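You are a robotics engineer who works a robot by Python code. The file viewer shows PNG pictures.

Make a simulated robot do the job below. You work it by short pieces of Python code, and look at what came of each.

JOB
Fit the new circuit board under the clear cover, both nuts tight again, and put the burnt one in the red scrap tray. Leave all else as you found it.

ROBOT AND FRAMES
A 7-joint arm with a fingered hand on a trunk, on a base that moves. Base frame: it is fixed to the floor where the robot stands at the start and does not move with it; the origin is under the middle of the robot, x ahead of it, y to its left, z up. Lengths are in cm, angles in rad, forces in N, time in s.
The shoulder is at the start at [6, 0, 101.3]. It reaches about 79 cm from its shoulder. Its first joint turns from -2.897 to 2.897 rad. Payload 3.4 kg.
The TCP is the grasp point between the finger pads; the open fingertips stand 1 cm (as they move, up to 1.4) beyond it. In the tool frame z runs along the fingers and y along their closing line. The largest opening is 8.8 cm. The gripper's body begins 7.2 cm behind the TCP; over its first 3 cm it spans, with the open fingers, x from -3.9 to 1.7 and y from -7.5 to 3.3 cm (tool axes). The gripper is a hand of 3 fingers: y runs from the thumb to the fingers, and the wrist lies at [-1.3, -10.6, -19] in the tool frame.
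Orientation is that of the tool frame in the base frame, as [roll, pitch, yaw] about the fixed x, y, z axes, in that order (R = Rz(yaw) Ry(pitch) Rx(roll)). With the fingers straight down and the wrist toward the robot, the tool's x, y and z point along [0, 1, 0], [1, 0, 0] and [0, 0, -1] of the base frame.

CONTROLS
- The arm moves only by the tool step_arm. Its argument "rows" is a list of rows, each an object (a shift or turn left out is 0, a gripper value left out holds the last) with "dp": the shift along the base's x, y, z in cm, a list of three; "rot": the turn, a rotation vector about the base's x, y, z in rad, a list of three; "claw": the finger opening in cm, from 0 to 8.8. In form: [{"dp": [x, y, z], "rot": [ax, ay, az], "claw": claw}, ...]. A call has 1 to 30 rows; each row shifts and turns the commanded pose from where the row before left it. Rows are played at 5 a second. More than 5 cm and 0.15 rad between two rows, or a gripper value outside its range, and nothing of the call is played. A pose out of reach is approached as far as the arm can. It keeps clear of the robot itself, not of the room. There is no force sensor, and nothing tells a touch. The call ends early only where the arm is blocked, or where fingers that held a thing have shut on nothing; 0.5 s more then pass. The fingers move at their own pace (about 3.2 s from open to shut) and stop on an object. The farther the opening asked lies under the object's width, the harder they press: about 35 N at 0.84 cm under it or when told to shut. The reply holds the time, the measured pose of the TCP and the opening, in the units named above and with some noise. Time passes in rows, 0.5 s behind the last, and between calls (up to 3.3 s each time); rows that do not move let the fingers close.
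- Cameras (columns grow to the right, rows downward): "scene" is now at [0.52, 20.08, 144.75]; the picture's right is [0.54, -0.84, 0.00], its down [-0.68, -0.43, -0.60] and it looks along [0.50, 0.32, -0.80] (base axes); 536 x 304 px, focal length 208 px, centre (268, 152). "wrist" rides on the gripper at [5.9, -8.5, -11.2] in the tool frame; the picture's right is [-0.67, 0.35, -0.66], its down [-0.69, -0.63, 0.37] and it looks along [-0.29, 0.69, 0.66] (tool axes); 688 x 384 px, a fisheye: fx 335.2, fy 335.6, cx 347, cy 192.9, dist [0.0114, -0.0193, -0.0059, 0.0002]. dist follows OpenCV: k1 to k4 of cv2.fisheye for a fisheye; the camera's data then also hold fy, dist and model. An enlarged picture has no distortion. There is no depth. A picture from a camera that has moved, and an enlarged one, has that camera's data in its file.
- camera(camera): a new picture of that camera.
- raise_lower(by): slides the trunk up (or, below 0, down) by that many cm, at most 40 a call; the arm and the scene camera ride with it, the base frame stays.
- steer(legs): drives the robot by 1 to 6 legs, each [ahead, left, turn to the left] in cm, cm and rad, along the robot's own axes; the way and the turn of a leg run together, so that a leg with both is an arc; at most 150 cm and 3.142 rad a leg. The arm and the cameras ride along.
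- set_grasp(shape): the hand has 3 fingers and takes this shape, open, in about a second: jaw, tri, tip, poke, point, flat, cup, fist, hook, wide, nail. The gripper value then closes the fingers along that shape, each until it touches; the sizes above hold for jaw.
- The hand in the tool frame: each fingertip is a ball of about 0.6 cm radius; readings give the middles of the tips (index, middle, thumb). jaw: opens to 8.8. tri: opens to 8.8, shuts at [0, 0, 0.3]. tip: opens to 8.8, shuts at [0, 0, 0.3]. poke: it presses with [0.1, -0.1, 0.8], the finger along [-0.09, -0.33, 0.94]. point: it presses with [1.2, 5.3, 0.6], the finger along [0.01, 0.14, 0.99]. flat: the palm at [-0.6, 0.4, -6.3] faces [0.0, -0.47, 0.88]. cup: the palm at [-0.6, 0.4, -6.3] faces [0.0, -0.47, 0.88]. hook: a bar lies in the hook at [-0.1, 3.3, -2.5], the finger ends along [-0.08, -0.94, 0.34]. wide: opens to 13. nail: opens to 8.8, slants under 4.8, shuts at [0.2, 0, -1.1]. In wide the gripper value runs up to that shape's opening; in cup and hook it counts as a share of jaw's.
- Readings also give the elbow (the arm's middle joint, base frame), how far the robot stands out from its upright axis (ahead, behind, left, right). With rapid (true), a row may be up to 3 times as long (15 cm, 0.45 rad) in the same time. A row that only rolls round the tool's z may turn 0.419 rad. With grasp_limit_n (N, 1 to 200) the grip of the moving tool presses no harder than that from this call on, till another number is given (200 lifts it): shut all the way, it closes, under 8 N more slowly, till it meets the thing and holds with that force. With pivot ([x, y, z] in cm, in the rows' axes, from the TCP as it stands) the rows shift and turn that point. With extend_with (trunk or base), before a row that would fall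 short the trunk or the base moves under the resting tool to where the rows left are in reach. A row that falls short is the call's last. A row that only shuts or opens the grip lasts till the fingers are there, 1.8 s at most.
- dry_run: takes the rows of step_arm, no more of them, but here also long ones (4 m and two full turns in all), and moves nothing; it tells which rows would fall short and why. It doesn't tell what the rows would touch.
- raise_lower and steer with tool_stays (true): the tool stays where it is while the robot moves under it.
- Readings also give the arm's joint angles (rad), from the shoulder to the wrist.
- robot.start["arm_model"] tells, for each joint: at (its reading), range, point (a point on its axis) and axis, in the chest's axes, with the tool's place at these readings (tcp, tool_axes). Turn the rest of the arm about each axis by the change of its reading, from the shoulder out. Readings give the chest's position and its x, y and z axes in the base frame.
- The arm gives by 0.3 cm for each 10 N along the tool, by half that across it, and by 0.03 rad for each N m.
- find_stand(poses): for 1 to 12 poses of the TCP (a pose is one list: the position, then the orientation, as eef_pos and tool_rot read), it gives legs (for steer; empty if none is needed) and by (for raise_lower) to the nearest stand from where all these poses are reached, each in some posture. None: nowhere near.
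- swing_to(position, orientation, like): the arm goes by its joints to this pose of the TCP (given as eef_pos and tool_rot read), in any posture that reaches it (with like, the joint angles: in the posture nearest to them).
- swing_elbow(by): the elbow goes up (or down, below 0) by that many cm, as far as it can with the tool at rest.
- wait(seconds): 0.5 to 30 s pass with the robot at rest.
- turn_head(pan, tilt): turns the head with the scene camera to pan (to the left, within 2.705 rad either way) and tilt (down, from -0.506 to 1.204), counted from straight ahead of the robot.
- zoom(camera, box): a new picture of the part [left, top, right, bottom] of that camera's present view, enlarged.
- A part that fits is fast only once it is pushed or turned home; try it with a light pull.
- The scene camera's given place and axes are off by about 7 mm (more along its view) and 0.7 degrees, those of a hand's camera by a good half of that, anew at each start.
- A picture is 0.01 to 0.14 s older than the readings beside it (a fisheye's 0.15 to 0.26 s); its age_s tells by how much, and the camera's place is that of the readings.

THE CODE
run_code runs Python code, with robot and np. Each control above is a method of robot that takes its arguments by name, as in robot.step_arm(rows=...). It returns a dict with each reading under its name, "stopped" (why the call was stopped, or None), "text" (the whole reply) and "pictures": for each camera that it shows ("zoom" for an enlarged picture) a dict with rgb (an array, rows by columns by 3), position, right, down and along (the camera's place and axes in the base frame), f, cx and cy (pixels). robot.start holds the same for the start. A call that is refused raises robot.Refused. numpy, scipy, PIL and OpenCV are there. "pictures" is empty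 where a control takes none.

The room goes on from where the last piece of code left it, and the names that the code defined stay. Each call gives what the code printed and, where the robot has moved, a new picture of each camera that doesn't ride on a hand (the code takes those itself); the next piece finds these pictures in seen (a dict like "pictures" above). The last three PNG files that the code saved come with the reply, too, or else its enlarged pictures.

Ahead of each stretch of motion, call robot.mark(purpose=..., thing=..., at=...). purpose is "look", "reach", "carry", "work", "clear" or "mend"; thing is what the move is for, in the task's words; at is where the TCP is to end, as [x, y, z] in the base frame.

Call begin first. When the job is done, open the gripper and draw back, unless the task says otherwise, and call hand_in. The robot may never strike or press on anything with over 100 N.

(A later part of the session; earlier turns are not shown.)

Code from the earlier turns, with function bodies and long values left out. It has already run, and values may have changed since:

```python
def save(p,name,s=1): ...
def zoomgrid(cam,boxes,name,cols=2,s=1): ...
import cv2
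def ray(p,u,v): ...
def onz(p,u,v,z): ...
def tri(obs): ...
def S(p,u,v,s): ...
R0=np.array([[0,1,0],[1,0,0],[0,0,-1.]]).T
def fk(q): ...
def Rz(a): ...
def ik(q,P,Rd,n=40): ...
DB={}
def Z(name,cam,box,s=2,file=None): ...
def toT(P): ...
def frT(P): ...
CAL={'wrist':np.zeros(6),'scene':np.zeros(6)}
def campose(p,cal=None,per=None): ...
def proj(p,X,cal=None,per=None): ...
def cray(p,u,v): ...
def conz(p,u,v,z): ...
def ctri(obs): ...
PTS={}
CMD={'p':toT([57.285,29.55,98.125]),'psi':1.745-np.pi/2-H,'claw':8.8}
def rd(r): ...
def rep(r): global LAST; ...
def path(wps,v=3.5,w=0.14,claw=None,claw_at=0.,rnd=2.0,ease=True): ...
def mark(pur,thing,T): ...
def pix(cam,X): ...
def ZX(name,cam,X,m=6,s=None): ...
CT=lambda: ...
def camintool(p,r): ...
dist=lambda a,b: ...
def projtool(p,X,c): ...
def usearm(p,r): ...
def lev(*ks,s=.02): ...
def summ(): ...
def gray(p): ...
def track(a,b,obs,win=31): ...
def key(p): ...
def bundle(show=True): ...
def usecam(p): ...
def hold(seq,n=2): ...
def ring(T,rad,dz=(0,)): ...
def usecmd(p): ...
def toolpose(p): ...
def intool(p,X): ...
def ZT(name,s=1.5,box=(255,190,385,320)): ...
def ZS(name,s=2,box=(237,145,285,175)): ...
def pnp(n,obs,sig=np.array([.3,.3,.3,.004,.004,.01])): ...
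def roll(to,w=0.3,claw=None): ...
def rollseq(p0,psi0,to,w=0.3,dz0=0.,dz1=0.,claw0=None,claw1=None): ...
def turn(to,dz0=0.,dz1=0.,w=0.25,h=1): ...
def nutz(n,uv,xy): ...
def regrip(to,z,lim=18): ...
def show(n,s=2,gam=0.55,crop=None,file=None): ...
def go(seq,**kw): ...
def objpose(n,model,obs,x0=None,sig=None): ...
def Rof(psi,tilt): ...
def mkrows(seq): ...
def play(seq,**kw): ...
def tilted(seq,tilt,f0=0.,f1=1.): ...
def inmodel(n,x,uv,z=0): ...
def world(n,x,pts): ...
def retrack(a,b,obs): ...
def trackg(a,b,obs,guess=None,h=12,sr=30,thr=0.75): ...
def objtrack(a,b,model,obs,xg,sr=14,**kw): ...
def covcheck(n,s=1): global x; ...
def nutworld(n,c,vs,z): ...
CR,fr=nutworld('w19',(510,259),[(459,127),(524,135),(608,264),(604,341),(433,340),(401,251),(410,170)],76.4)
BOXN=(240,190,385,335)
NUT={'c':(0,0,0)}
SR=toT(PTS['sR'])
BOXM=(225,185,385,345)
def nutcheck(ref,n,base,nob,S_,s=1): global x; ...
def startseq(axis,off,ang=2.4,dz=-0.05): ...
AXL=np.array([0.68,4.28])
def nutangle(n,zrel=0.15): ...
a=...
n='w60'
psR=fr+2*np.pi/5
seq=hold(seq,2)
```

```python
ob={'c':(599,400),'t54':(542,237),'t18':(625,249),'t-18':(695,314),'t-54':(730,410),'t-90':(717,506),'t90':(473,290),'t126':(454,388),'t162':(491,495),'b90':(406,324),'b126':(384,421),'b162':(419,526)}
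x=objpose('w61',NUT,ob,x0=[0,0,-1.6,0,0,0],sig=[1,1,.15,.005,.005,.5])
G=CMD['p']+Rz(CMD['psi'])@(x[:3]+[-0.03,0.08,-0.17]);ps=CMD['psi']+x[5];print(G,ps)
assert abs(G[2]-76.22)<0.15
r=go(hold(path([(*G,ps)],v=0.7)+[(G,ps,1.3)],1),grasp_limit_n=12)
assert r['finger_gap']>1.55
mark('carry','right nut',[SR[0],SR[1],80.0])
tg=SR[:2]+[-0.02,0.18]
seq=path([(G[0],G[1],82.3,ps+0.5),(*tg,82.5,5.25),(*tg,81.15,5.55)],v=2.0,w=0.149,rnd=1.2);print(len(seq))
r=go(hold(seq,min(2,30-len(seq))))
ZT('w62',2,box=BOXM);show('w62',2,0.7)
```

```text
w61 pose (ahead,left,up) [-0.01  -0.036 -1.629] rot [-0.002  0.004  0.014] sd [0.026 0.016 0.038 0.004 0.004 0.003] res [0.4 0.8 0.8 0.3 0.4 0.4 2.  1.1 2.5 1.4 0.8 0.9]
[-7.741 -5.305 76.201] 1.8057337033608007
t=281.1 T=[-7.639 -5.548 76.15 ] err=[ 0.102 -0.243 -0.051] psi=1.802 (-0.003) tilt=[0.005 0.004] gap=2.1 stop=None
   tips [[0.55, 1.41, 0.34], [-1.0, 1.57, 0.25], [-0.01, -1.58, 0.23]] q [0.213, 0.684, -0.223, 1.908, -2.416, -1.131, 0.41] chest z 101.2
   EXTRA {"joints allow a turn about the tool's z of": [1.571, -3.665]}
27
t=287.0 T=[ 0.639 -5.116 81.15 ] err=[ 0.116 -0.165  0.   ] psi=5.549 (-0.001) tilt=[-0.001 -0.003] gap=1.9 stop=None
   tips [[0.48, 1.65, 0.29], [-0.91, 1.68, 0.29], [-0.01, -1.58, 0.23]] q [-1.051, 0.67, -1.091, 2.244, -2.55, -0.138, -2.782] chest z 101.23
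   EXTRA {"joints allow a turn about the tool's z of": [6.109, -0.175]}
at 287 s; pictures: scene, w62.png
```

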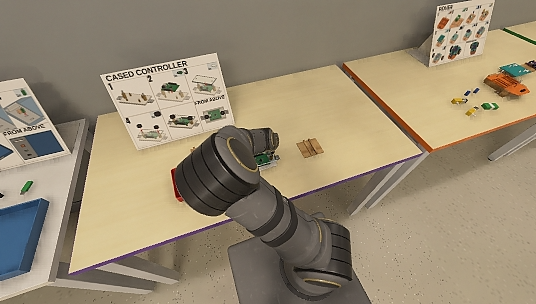

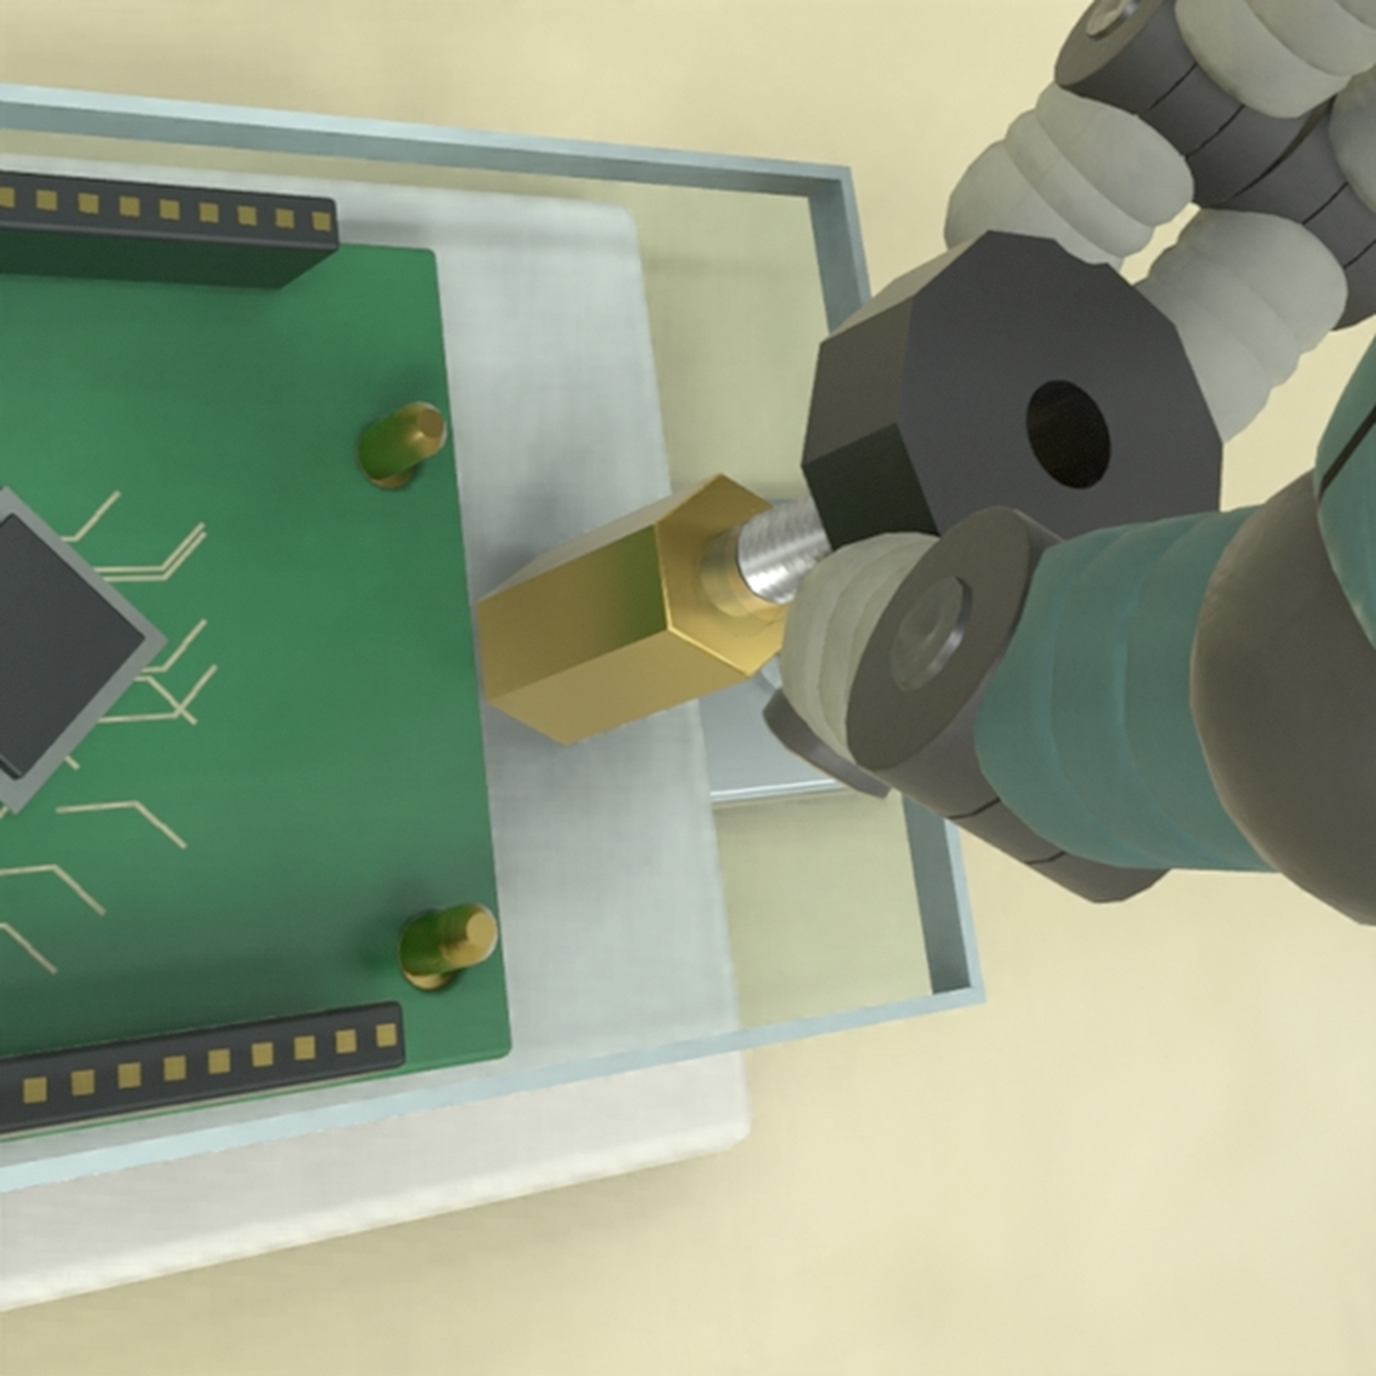

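```python
sh=PTS['sR']-PTS['sL'];sh[2]=0
for k in('hxA','hxB','hxC','hxD','hxE','hxF','hbA','hbB','hbC','hbE'):PTS['R'+k]=PTS[k]+sh
base62=dict(RhxB=(669,627),RhxE=(654,523),RhxA=(752,676),RhxF=(722,474),RhbA=(565,745),pBR=(431,423),pFR=(480,931))
pnp('w62',base62)
n62={'c':(1068,434),'t54':(989,230),'t-18':(1175,324),'t-54':(1223,442),'t90':(914,299),'t126':(896,424),'b90':(820,345),'b126':(801,466)}
x=objpose('w62',NUT,n62,x0=[0,-0.05,0.17,0,0,0],sig=[.2,.2,.1,.1,.1,.5])
Wd,rv=world('w62',x,[(0,0,0),(0,0,-1.3)]);d=SR-Wd;print(d,rv)
```

```text
w62 res {'RhxB': 1.4, 'RhxE': 1.2, 'RhxA': 1.6, 'RhxF': 2.6, 'RhbA': 2.1, 'pBR': 1.8, 'pFR': 0.7} 
  true TCP [ 0.614 -5.087 81.013] minus cmd [ 0.091 -0.135 -0.137] psi -0.7335 tilt [ 0.002 -0.   ]
w62 pose (ahead,left,up) [ 0.134 -0.171  0.158] rot [-0.004 -0.007  0.053] sd [0.034 0.019 0.04  0.007 0.007 0.004] res [0.9 1.2 0.9 1.2 1.7 0.7 1.8 1.1]
[[-0.055  0.172 -1.659]
 [-0.062  0.182 -0.359]] [-0.006 -0.007 -0.681]
at 287 s; pictures: none, as the robot has not moved
```

```python
p0=CMD['p'].copy();ps=CMD['psi'];x62=x.copy()
r=go(hold([(p0+[-0.05,0.15,-0.1],ps,None),(p0+[-0.05,0.16,-0.28],ps,None)],2))
d=nutcheck('w62','w63',base62,n62,SR)
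d=SR-world('w63',x62,[(0,0,0),(0,0,-1.3)])[0];print(d)
assert np.abs(d[1,:2]).max()<0.1
p0=CMD['p'].copy()+[*(0.7*d[1,:2]),0];D=SR[2]-d[0,2]-80.09+0.1
r=go(hold([(p0+[0,0,-D*f],ps,None) for f in (0.2,0.4,0.6,0.8,1.0)],2))
d=nutcheck('w62','w64',base62,n62,SR,1.5)
```

```text
t=287.9 T=[ 0.619 -4.879 80.79 ] err=[ 0.146 -0.088 -0.08 ] psi=5.548 (-0.002) tilt=[-0.002 -0.001] gap=2.03 stop=None
   tips [[0.51, 1.54, 0.26], [-0.91, 1.68, 0.29], [-0.01, -1.58, 0.23]] q [-1.051, 0.677, -1.082, 2.243, -2.545, -0.136, -2.775] chest z 101.23
   EXTRA {"joints allow a turn about the tool's z of": [6.109, -0.175]}
w63 res {'RhxB': 0.9, 'RhxE': 0.7, 'RhxF': 0.7, 'RhbA': 1.5, 'pBR': 0.6, 'pFR': 0.5} 
  true TCP [ 0.589 -4.81  80.752] minus cmd [ 0.116 -0.019 -0.118] psi -0.7338 tilt [-0.  0.]
w63 pose (ahead,left,up) [ 0.347 -0.308 -0.122] rot [-0.022 -0.07   0.059] sd [0.055 0.031 0.066 0.014 0.016 0.008] res [ 1.5  1.9  1.1 12.4  6.7  5.  12.8]
[[-0.097  0.14  -1.118]
 [-0.147  0.221  0.179]] [-0.046 -0.058 -0.675] top z 80.63039190731337
[[-0.03  -0.104 -1.398]
 [-0.033 -0.095 -0.098]]
t=289.5 T=[ 0.682 -5.043 79.84 ] err=[ 0.232 -0.185 -0.11 ] psi=5.548 (-0.002) tilt=[-0.    -0.003] gap=2.12 stop=None
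   tips [[0.51, 1.54, 0.26], [-0.91, 1.68, 0.29], [-0.01, -1.46, 0.2]] q [-1.009, 0.684, -1.033, 2.243, -2.536, -0.105, -2.779] chest z 101.23
   EXTRA {"joints allow a turn about the tool's z of": [6.109, -0.175]}
w64 res {'RhxE': 1.1, 'RhbA': 2.0, 'pFR': 0.7} 
  true TCP [ 0.571 -4.907 79.924] minus cmd [ 0.121 -0.049 -0.026] psi -0.7331 tilt [0.001 0.001]
w64 pose (ahead,left,up) [ 0.226 -0.253  0.138] rot [0.01  0.011 0.076] sd [0.051 0.028 0.059 0.009 0.011 0.005] res [1.7 1.6 1.4 9.4 4.9 4.1]
[[-0.027  0.115 -0.549]
 [-0.026  0.095  0.751]] [ 0.014  0.006 -0.657] top z 80.0611530805033
at 290 s; pictures: scene, w63.png, w64.png
```

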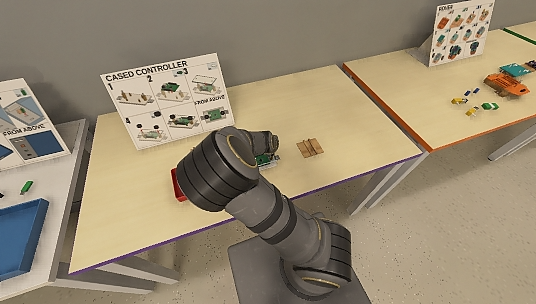

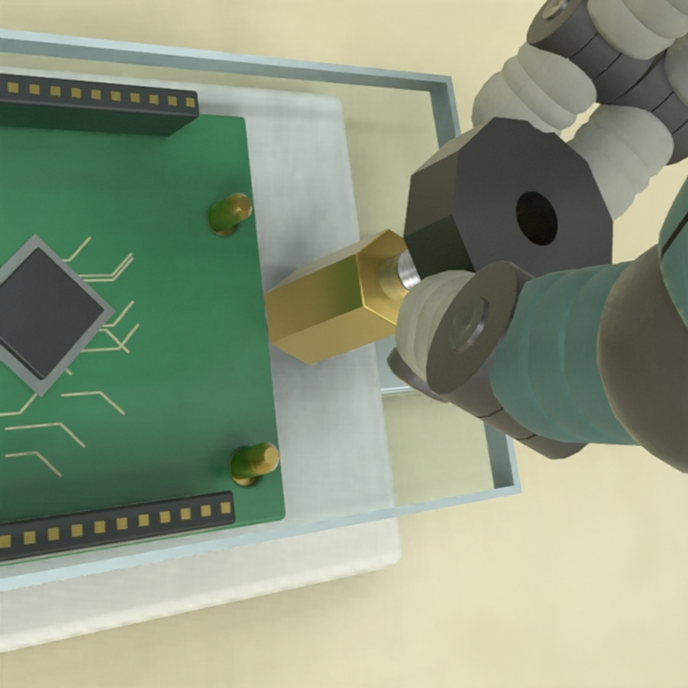

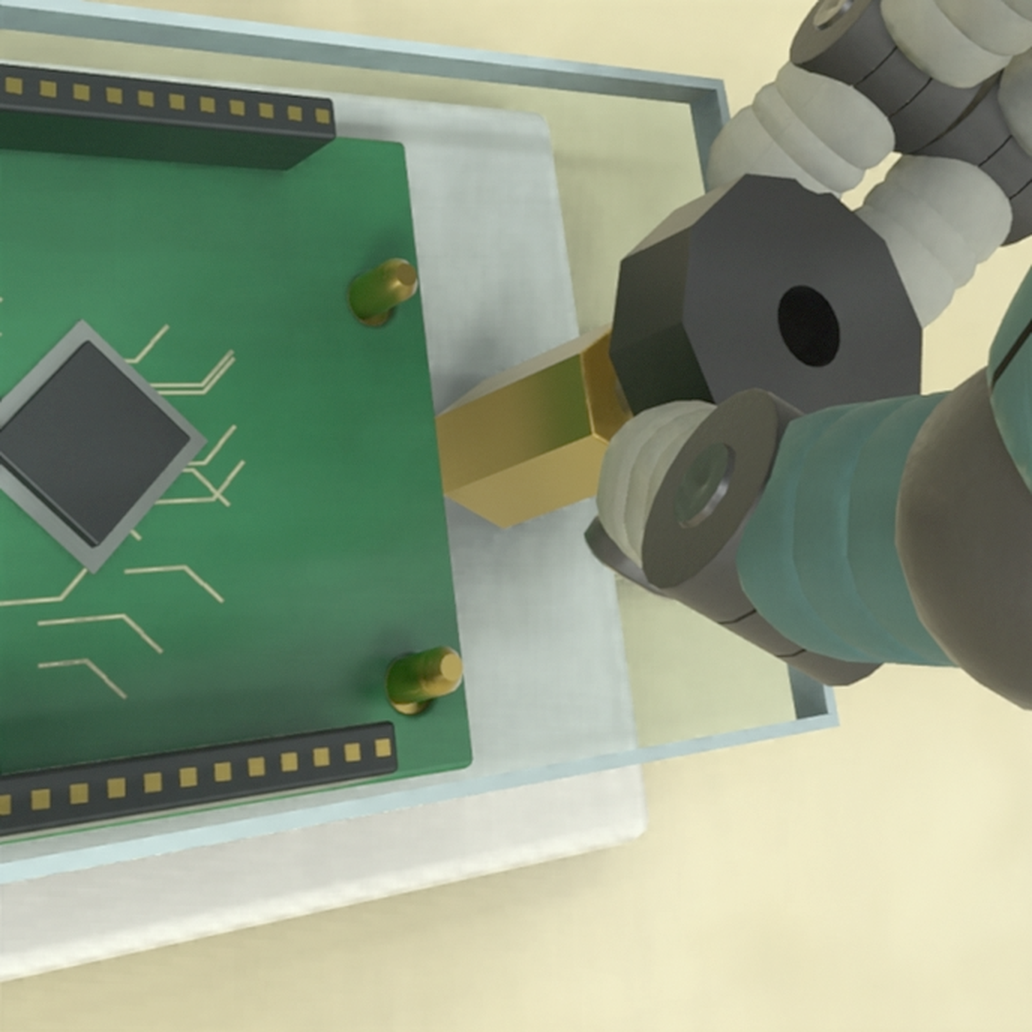

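```python
pnp('w64',dict(RhxB=(592,434),RhxE=(580,353),RhbA=(503,528),pBR=(405,275),pFR=(450,666)));zz=nutz('w64',(809,326),SR[:2]);print(zz)
assert 80.0<zz[2]<80.2
AXR=np.array([0.52,-5.12])
mark('work','right nut',[*AXR,79.5])
r=go(startseq(AXR,(0.14,-0.19),dz=-0.12),grasp_limit_n=15)
turn(5.55-14*np.pi/5,dz0=-0.05,dz1=0,w=0.28,h=2)
ZT('w65',1.5,box=BOXM);show('w65',1.5,0.7);nutangle('w65');
```

```text
w64 res {'RhxB': 0.6, 'RhxE': 0.5, 'RhbA': 2.0, 'pBR': 1.0, 'pFR': 0.5} 
  true TCP [ 0.561 -4.896 79.932] minus cmd [ 0.111 -0.038 -0.018] psi -0.731 tilt [0.002 0.   ]
[ 0.528 -5.136 80.149]
t=293.3 T=[ 0.72  -5.405 79.86 ] err=[ 0.2   -0.285  0.03 ] psi=3.292 (+0.002) tilt=[-0.006  0.002] gap=1.96 stop=None
   tips [[0.65, 1.4, 0.34], [-0.87, 1.44, 0.36], [-0.01, -1.46, 0.2]] q [-0.602, 1.412, -1.288, 1.246, -2.253, -1.845, -0.759] chest z 101.26
   EXTRA {"joints allow a turn about the tool's z of": [3.84, -2.443]}
t=299.2 T=[ 0.828 -5.373 79.63 ] err=[ 0.308 -0.253 -0.15 ] psi=-3.250 (-0.003) tilt=[ 0.001 -0.   ] gap=1.97 stop=None
   tips [[0.48, 1.53, 0.28], [-0.87, 1.44, 0.36], [0.16, -1.52, 0.17]] q [-0.204, 1.028, -0.51, 1.21, 0.361, 1.66, 2.929] chest z 101.15
   EXTRA {"joints allow a turn about the tool's z of": [0.349, -6.283]}
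w65 in hand [ 0.174 -0.177  0.078] -0.773 psi -3.25 world flat 0.601
at 299 s; pictures: scene, w65.png
```

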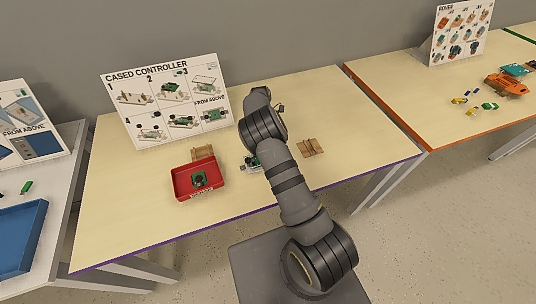

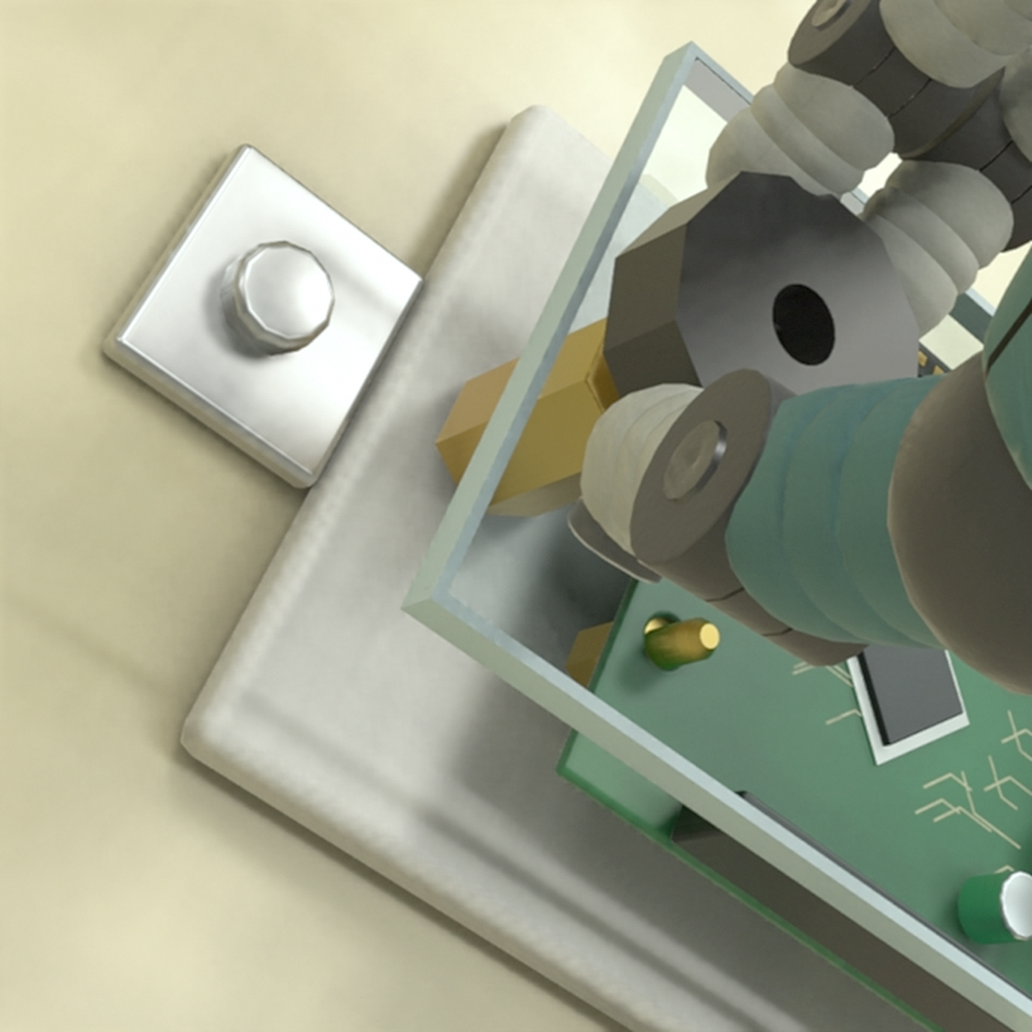

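```python
pnp('w65',dict(eRF=(247,144),eRB=(113,345),pBR=(709,636),RhxD=(585,380)));zz=nutz('w65',(804,325),SR[:2]);print(zz)
assert zz[2]<80.03
regrip(5.58,79.84,lim=15)
turn(5.58-14*np.pi/5,dz0=-0.06,dz1=-0.04,w=0.32,h=0)
regrip(5.58,79.66,lim=20)
turn(-2.3,dz0=-0.06,dz1=-0.02,w=0.32,h=2)
ZT('w66',1,box=BOXM);show('w66',1,0.7);a=nutangle('w66');
```

```text
w65 res {'eRF': 0.5, 'eRB': 0.8, 'pBR': 0.5, 'RhxD': 1.2} 
  true TCP [ 0.594 -5.247 79.671] minus cmd [ 0.074 -0.127 -0.109] psi 3.033 tilt [ 0.    -0.002]
[ 0.553 -5.12  79.95 ]
t=307.6 T=[ 0.694 -5.207 79.59 ] err=[ 0.174 -0.087 -0.25 ] psi=5.577 (-0.003) tilt=[0.002 0.001] gap=2.12 stop=None
   tips [[0.56, 1.54, 0.26], [-0.96, 1.46, 0.25], [-0.07, -1.61, 0.23]] q [-0.951, 0.648, -0.983, 2.251, -2.55, -0.061, -2.819] chest z 101.34
   EXTRA {"joints allow a turn about the tool's z of": [6.109, -0.175]}
t=314.2 T=[ 0.792 -5.346 79.57 ] err=[ 0.272 -0.226 -0.17 ] psi=-3.214 (+0.003) tilt=[0.001 0.003] gap=1.87 stop=None
   tips [[0.57, 1.48, 0.26], [-0.9, 1.37, 0.2], [-0.05, -1.55, 0.22]] q [-0.211, 1.023, -0.506, 1.216, 0.344, 1.653, 2.906] chest z 101.09
   EXTRA {"joints allow a turn about the tool's z of": [0.524, -6.283]}
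t=322.4 T=[ 0.631 -5.277 79.57 ] err=[ 0.111 -0.157 -0.09 ] psi=5.578 (-0.002) tilt=[-0.003 -0.001] gap=1.87 stop=None
   tips [[0.6, 1.5, 0.33], [-0.95, 1.37, 0.2], [-0.15, -1.48, 0.18]] q [-0.939, 0.648, -0.972, 2.248, -2.581, -0.061, -2.794] chest z 101.35
   EXTRA {"joints allow a turn about the tool's z of": [6.109, -0.175]}
t=328.3 T=[ 0.741 -5.114 79.43 ] err=[ 0.221  0.006 -0.15 ] psi=-2.301 (-0.001) tilt=[-0.001 -0.001] gap=1.78 stop=None
   tips [[0.56, 1.53, 0.23], [-0.95, 1.37, 0.2], [0.0, -1.47, 0.18]] q [-0.433, 0.862, -0.483, 1.518, -0.101, 1.29, 2.372] chest z 101.05
   EXTRA {"joints allow a turn about the tool's z of": [1.396, -6.283]}
w66 in hand [0.119 0.001 0.057] -0.782 psi -2.3 world flat 0.27
at 328 s; pictures: scene, w66.png
```

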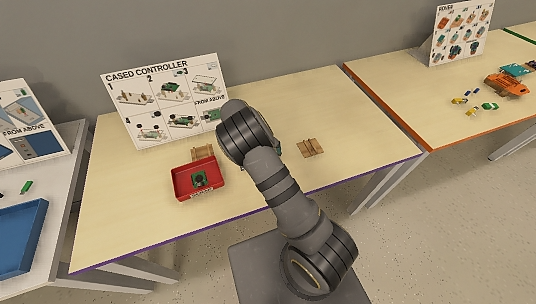

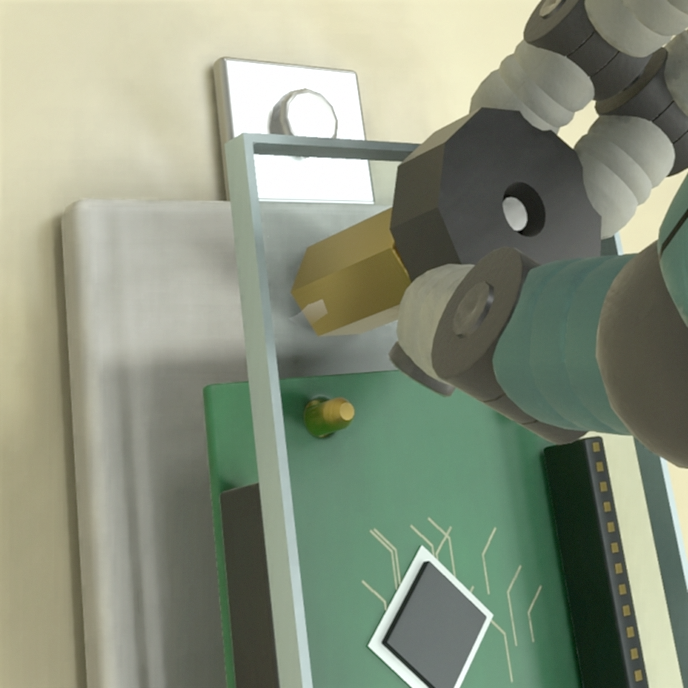

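```python
wprev=CMD['psi']+a
for i,to in enumerate((-2.65,-3.0,-3.28,-3.55)):
    step=CMD['psi']-to
    r=go(hold(path([(*CMD['p'],to)],w=0.12),1));n=f'w67{i}';ZT(n,1,box=BOXM);show(n,1,.7);b=nutangle(n)
    moved=(wprev-(to+b)+0.12)%(np.pi/5)-0.12;print('hand',round(step,2),'nut',round(moved,3));wprev=to+b
    if moved<0.05:break
```

```text
t=329.6 T=[ 0.804 -5.216 79.35 ] err=[ 0.284 -0.096 -0.23 ] psi=-2.646 (+0.004) tilt=[ 0.001 -0.004] gap=1.78 stop=None
   tips [[0.56, 1.53, 0.23], [-1.03, 1.36, 0.12], [-0.15, -1.48, 0.18]] q [-0.349, 0.948, -0.492, 1.361, 0.065, 1.468, 2.553] chest z 101.04
   EXTRA {"joints allow a turn about the tool's z of": [1.047, -6.283]}
w670 in hand [ 0.148 -0.02   0.092] -0.714 psi -2.65 world flat 0.584
hand 0.35 nut 0.315
t=330.9 T=[ 0.795 -5.266 79.34 ] err=[ 0.275 -0.146 -0.24 ] psi=-2.997 (+0.003) tilt=[-0.001 -0.006] gap=1.78 stop=None
   tips [[0.56, 1.53, 0.23], [-1.02, 1.35, 0.16], [-0.26, -1.51, 0.18]] q [-0.265, 1.007, -0.503, 1.253, 0.234, 1.599, 2.768] chest z 101.05
   EXTRA {"joints allow a turn about the tool's z of": [0.698, -6.283]}
w671 in hand [ 0.145 -0.067  0.18 ] -0.728 psi -3.0 world flat 0.322
hand 0.35 nut 0.262
t=332.5 T=[ 0.797 -5.256 79.34 ] err=[ 0.277 -0.136 -0.24 ] psi=-3.278 (+0.002) tilt=[0.001 0.003] gap=1.75 stop=None
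   tips [[0.69, 1.44, 0.32], [-1.02, 1.35, 0.16], [-0.26, -1.51, 0.18]] q [-0.197, 1.03, -0.506, 1.21, 0.375, 1.656, 2.948] chest z 101.05
   EXTRA {"joints allow a turn about the tool's z of": [0.349, -6.283]}
w672 in hand [ 0.156 -0.078  0.277] -0.824 psi -3.28 world flat 0.138
hand 0.28 nut 0.183
t=333.6 T=[ 0.807 -5.257 79.35 ] err=[ 0.287 -0.137 -0.23 ] psi=-3.544 (+0.006) tilt=[-0.003  0.001] gap=1.78 stop=None
   tips [[0.69, 1.44, 0.32], [-1.02, 1.35, 0.16], [-0.26, -1.51, 0.18]] q [-0.295, 1.136, -0.798, 1.208, 0.723, 1.756, 3.014] chest z 101.07
   EXTRA {"joints allow a turn about the tool's z of": [0.175, -6.283]}
w673 in hand [ 0.121 -0.025  0.326] -0.8 psi -3.55 world flat 0.546
hand 0.27 nut 0.221
at 334 s; pictures: scene, w671.png, w672.png, w673.png
```

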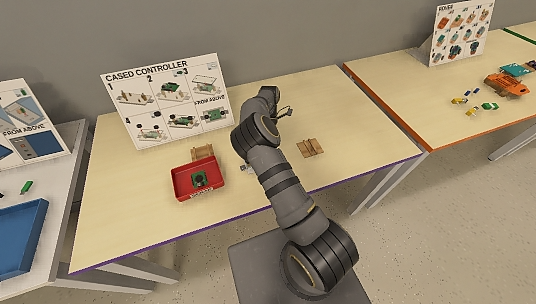

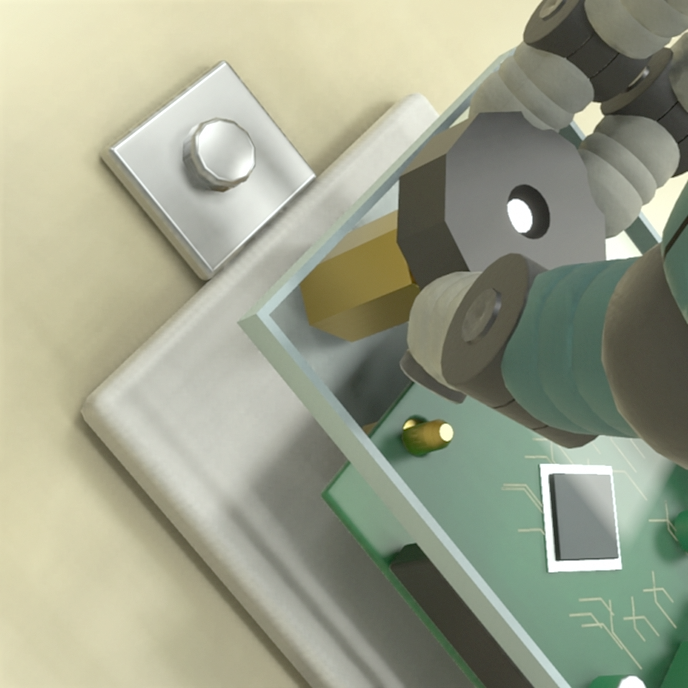

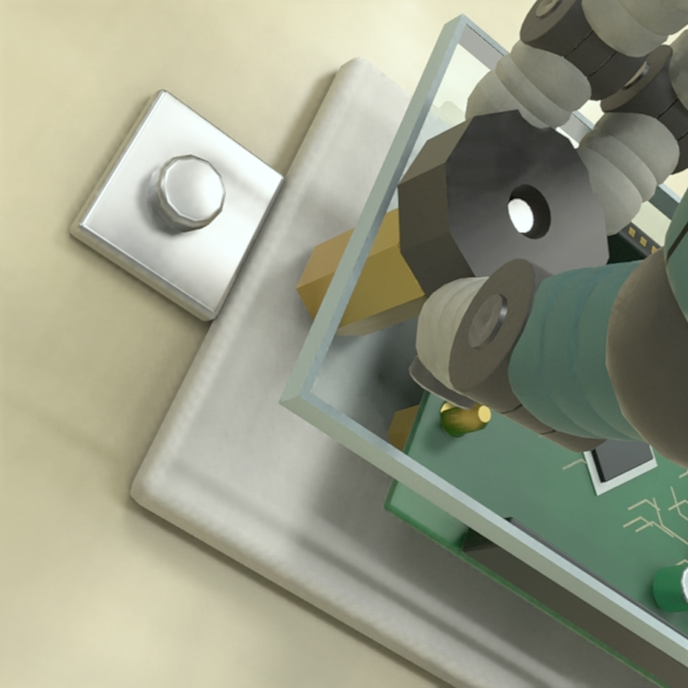

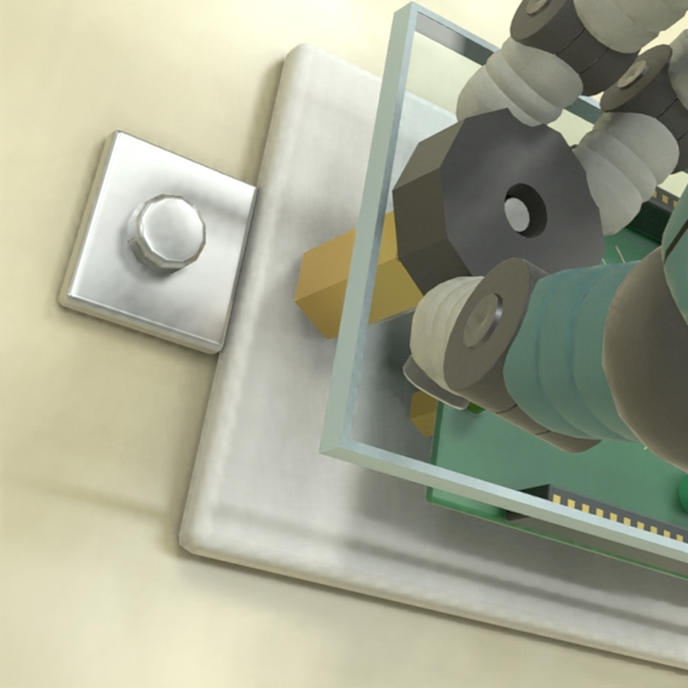

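```python
regrip(-3.55+0.326+3*np.pi/5,79.56,lim=30)
ZT('w68',1,box=BOXM);a=nutangle('w68');wprev=CMD['psi']+a
for i in range(5):
    step=0.33;to=CMD['psi']-step
    r=go(hold(path([(*CMD['p'],to)],w=0.12,claw=0.9),1));n=f'w69{i}';ZT(n,1,box=BOXM);show(n,1,.7);b=nutangle(n)
    moved=(wprev-(to+b)+0.12)%(np.pi/5)-0.12;print('hand',round(step,2),'nut',round(moved,3));wprev=to+b
    if moved<0.06:break
```

```text
t=338.7 T=[ 0.897 -5.263 79.44 ] err=[ 0.377 -0.143 -0.12 ] psi=-1.338 (+0.001) tilt=[ 0.002 -0.001] gap=1.58 stop=None
   tips [[0.23, 1.44, 0.34], [-1.04, 1.44, 0.37], [-0.01, -1.62, 0.22]] q [-0.888, 0.75, -0.862, 2.002, -0.188, 0.571, 1.688] chest z 101.34
   EXTRA {"joints allow a turn about the tool's z of": [2.269, -6.283]}
w68 in hand [ 0.022 -0.221  0.033] -0.802 psi -1.34 world flat 0.579
t=340.3 T=[ 0.783 -5.334 79.47 ] err=[ 0.263 -0.214 -0.09 ] psi=-1.667 (+0.002) tilt=[ 0.004 -0.001] gap=1.32 stop=None
   tips [[0.7, 1.26, 0.32], [-1.05, 1.25, 0.51], [-0.2, -1.58, 0.24]] q [-0.831, 0.836, -0.845, 1.843, -0.049, 0.831, 1.838] chest z 101.34
   EXTRA {"joints allow a turn about the tool's z of": [1.92, -6.283]}
w690 in hand [-0.028 -0.195 -0.304] -0.782 psi -1.67 world flat 0.54
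hand 0.33 nut 0.039
at 340 s; pictures: scene, w68.png, w690.png
```

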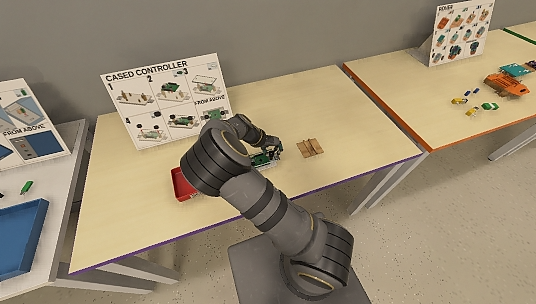

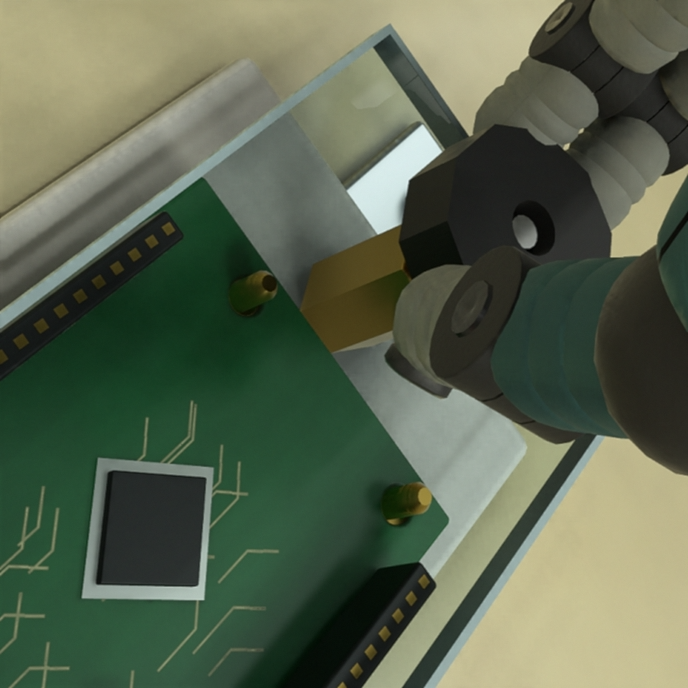

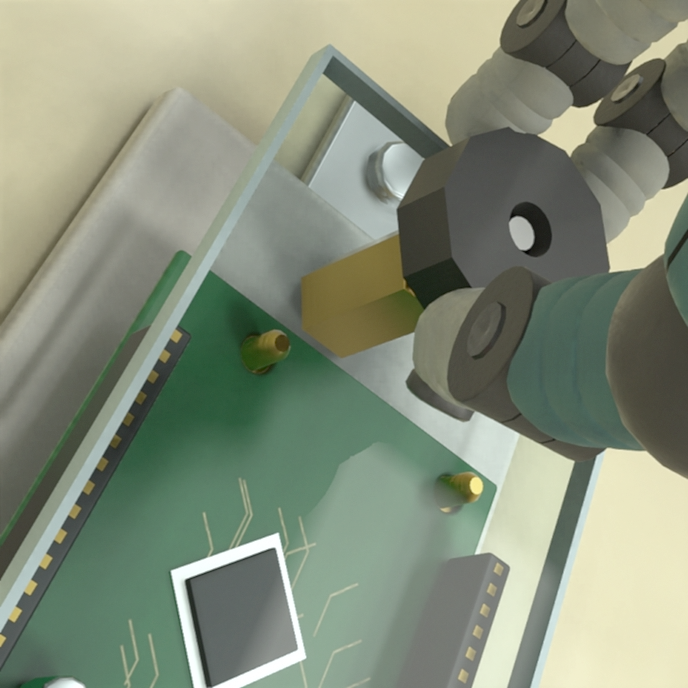

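```python
for i in range(1,4):
    step=0.33;to=CMD['psi']-step
    r=go(hold(path([(*CMD['p'],to)],w=0.12),1));n=f'w69{i}';ZT(n,1,box=BOXM);show(n,1,.7);b=nutangle(n)
    moved=(wprev-(to+b)+0.12)%(np.pi/5)-0.12;print('hand',round(step,2),'nut',round(moved,3));wprev=to+b
    if moved<0.06:break
```

```text
t=341.7 T=[ 0.789 -5.305 79.57 ] err=[ 0.269 -0.185  0.01 ] psi=-1.992 (+0.007) tilt=[0.    0.001] gap=1.32 stop=None
   tips [[0.66, 1.21, 0.39], [-1.05, 1.25, 0.51], [-0.51, -1.63, 0.14]] q [-0.747, 0.927, -0.834, 1.67, 0.079, 1.082, 1.998] chest z 101.34
   EXTRA {"joints allow a turn about the tool's z of": [1.745, -6.283]}
w691 in hand [-0.037 -0.179  0.009] -0.9 psi -2.0 world flat 0.524
hand 0.33 nut 0.017
at 342 s; pictures: scene, w691.png
```

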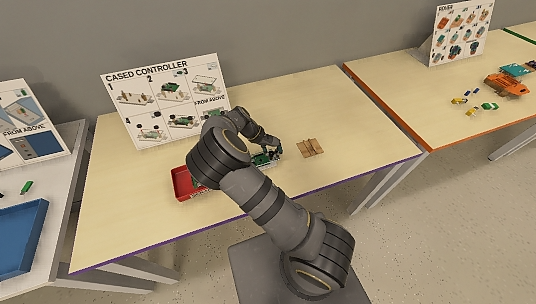

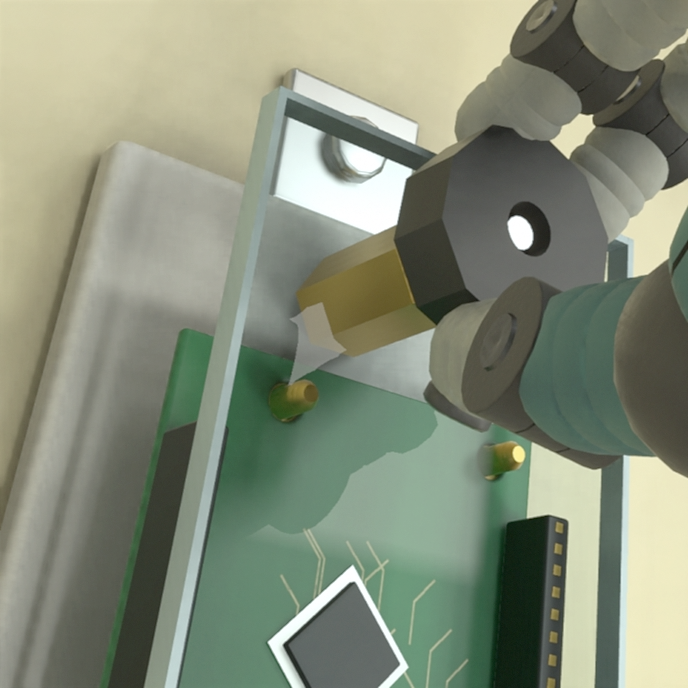

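```python
mark('clear','right nut',[*AXR,82])
r=go([(CMD['p'].copy(),CMD['psi'],4.2)])
psl=0.22-2*np.pi/5;AX2=np.array([0.68,4.25])
mark('reach','left nut',[*AX2,79.56])
seq=path([(*AXR,82.2,CMD['psi']+0.1),(*AX2,82.2,psl-0.05),(*AX2,79.56,psl)],v=1.8,w=0.14,rnd=1.2)
r=go(hold(hold(seq,1)+[(seq[-1][0],psl,0.9)],1),grasp_limit_n=30)
ZT('w70',1,box=BOXM);a=nutangle('w70');wprev=CMD['psi']+a
mark('work','left nut',[*AX2,79.56])
still=0
for i in range(5):
    step=0.36;to=CMD['psi']-step
    r=go(hold(path([(*CMD['p'],to)],w=0.12),1));n=f'w71{i}';ZT(n,1,box=BOXM);show(n,1,.7);b=nutangle(n)
    moved=(wprev-(to+b)+0.12)%(np.pi/5)-0.12;print('hand',round(step,2),'nut',round(moved,3));wprev=to+b
    if moved<0.06 and i>0:break
```

```text
t=343.3 T=[ 0.792 -5.285 79.46 ] err=[ 0.272 -0.165 -0.1  ] psi=-2.001 (-0.002) tilt=[ 0.002 -0.   ] gap=4.22 stop=None
   tips [[0.52, 2.73, 0.23], [-0.82, 2.72, 0.34], [-0.1, -2.74, 0.26]] q [-0.745, 0.929, -0.833, 1.667, 0.082, 1.086, 2.002] chest z 101.34
   EXTRA {"joints allow a turn about the tool's z of": [1.745, -6.283]}
t=347.1 T=[ 0.796  4.267 79.4  ] err=[ 0.116  0.017 -0.16 ] psi=-1.037 (-0.000) tilt=[0.001 0.002] gap=1.64 stop=None
   tips [[0.69, 1.32, 0.29], [-0.88, 1.38, 0.17], [-0.05, -1.52, 0.21]] q [-1.098, 0.709, -0.829, 2.033, -0.278, 0.524, 1.703] chest z 101.31
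   EXTRA {"joints allow a turn about the tool's z of": [2.443, -6.283]}
w70 in hand [ 0.129 -0.151  0.022] -0.683 psi -1.04 world flat 0.242
t=348.6 T=[ 0.992  4.222 79.43 ] err=[ 0.312 -0.028 -0.13 ] psi=-1.390 (+0.007) tilt=[ 0.004 -0.004] gap=1.51 stop=None
   tips [[0.9, 1.1, 0.17], [-0.88, 1.48, 0.28], [-0.4, -1.44, 0.04]] q [-1.045, 0.806, -0.805, 1.857, -0.12, 0.805, 1.864] chest z 101.31
   EXTRA {"joints allow a turn about the tool's z of": [2.094, -6.283]}
w710 in hand [ 0.188 -0.275  0.346] -0.533 psi -1.4 world flat 0.206
hand 0.36 nut 0.036
t=350.4 T=[ 0.968  4.206 79.38 ] err=[ 0.288 -0.044 -0.18 ] psi=-1.748 (+0.009) tilt=[-0.004 -0.003] gap=1.5 stop=None
   tips [[0.69, 1.22, 0.28], [-0.91, 1.39, 0.2], [-0.13, -1.47, 0.24]] q [-0.951, 0.906, -0.789, 1.665, 0.028, 1.08, 2.023] chest z 101.21
   EXTRA {"joints allow a turn about the tool's z of": [1.745, -6.283]}
w711 in hand [ 0.166 -0.146 -0.31 ] -0.587 psi -1.76 world flat 0.446
hand 0.36 nut 0.388
t=352.4 T=[ 1.261  2.977 79.79 ] err=[ 0.581 -1.273  0.23 ] psi=-2.123 (-0.006) tilt=[ 0.004 -0.013] gap=0.83 stop=stopped in row 6: the held thing left the tool; the commanded pose is now the measured one
   tips [[0.44, 1.17, 0.28], [-0.91, 0.93, 0.4], [0.79, -0.51, 0.14]] q [-0.834, 0.995, -0.792, 1.491, 0.164, 1.321, 2.215] chest z 101.34
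   EXTRA {"joints allow a turn about the tool's z of": [1.396, -6.283], 'stopped in row 6': 'the held thing left the tool; the commanded pose is now the measured one'}
w712 in hand [0.172 0.107 0.059] -0.352 psi -2.12 world flat 0.455
hand 0.36 nut -0.009
at 352 s; pictures: scene, w710.png, w711.png, w712.png
```

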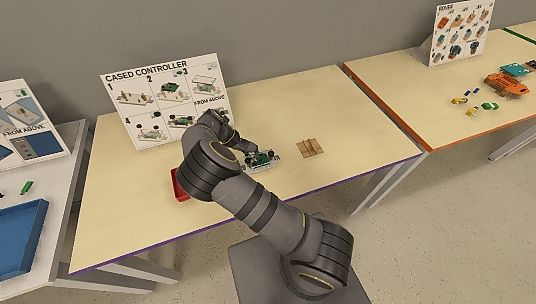

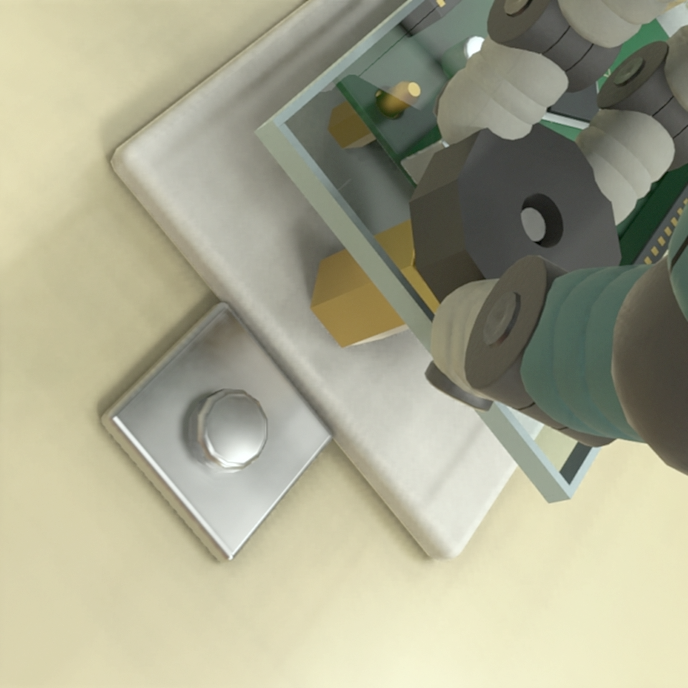

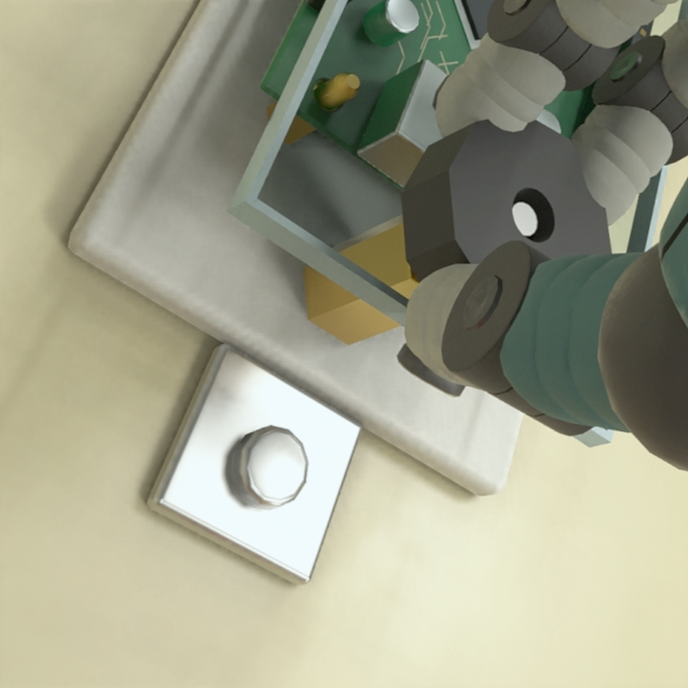

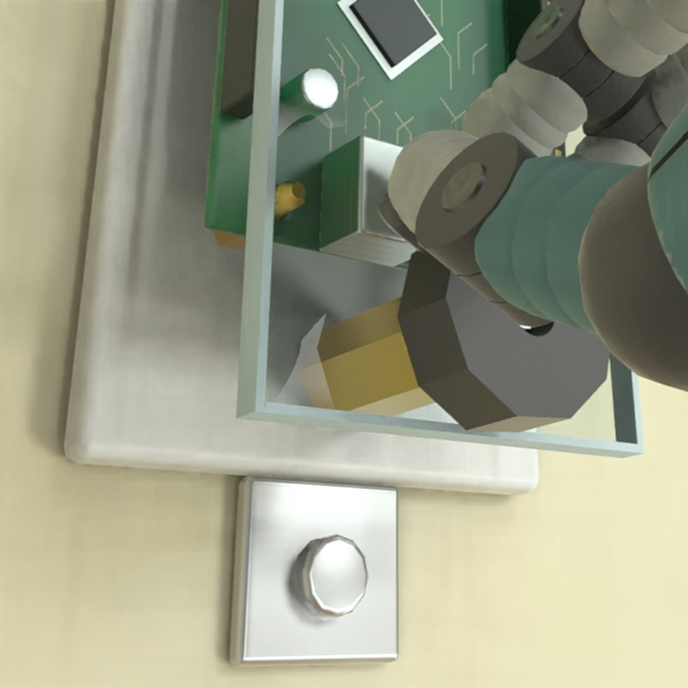

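```python
print(LAST['text'][:400])
pm,psm,tl=rd(LAST);CMD['p']=pm-[0.2,-0.1,-0.1];CMD['psi']=psm;CMD['tilt']=np.array([tl[1],-tl[0]])
ZT('w72',2,box=BOXM);show('w72',2,0.6)
show('w711',2,0.6,crop=(700,150,1376,750),file='a.png');show('w710',2,0.6,crop=(700,150,1376,750),file='b.png')
```

```text
clock: 352.4
eef_pos: [62.73, 46.45, 79.79]
tool_rot: [3.133, -0.01, -0.379]
finger_gap: 0.83
shape: jaw
fingertips: [[0.44, 1.17, 0.28], [-0.91, 0.93, 0.4], [0.79, -0.51, 0.14]]
joint angles: [-0.834, 0.995, -0.792, 1.491, 0.164, 1.321, 2.215]
elbow: [37.65, 54.5, 113.2]
joints allow a turn about the tool's z of: [1.396, -6.283]
trunk travel left (down, up): [-48.6, 10.4]
robot x, y, heading: [17
at 352 s; pictures: w72.png, a.png, b.png
```

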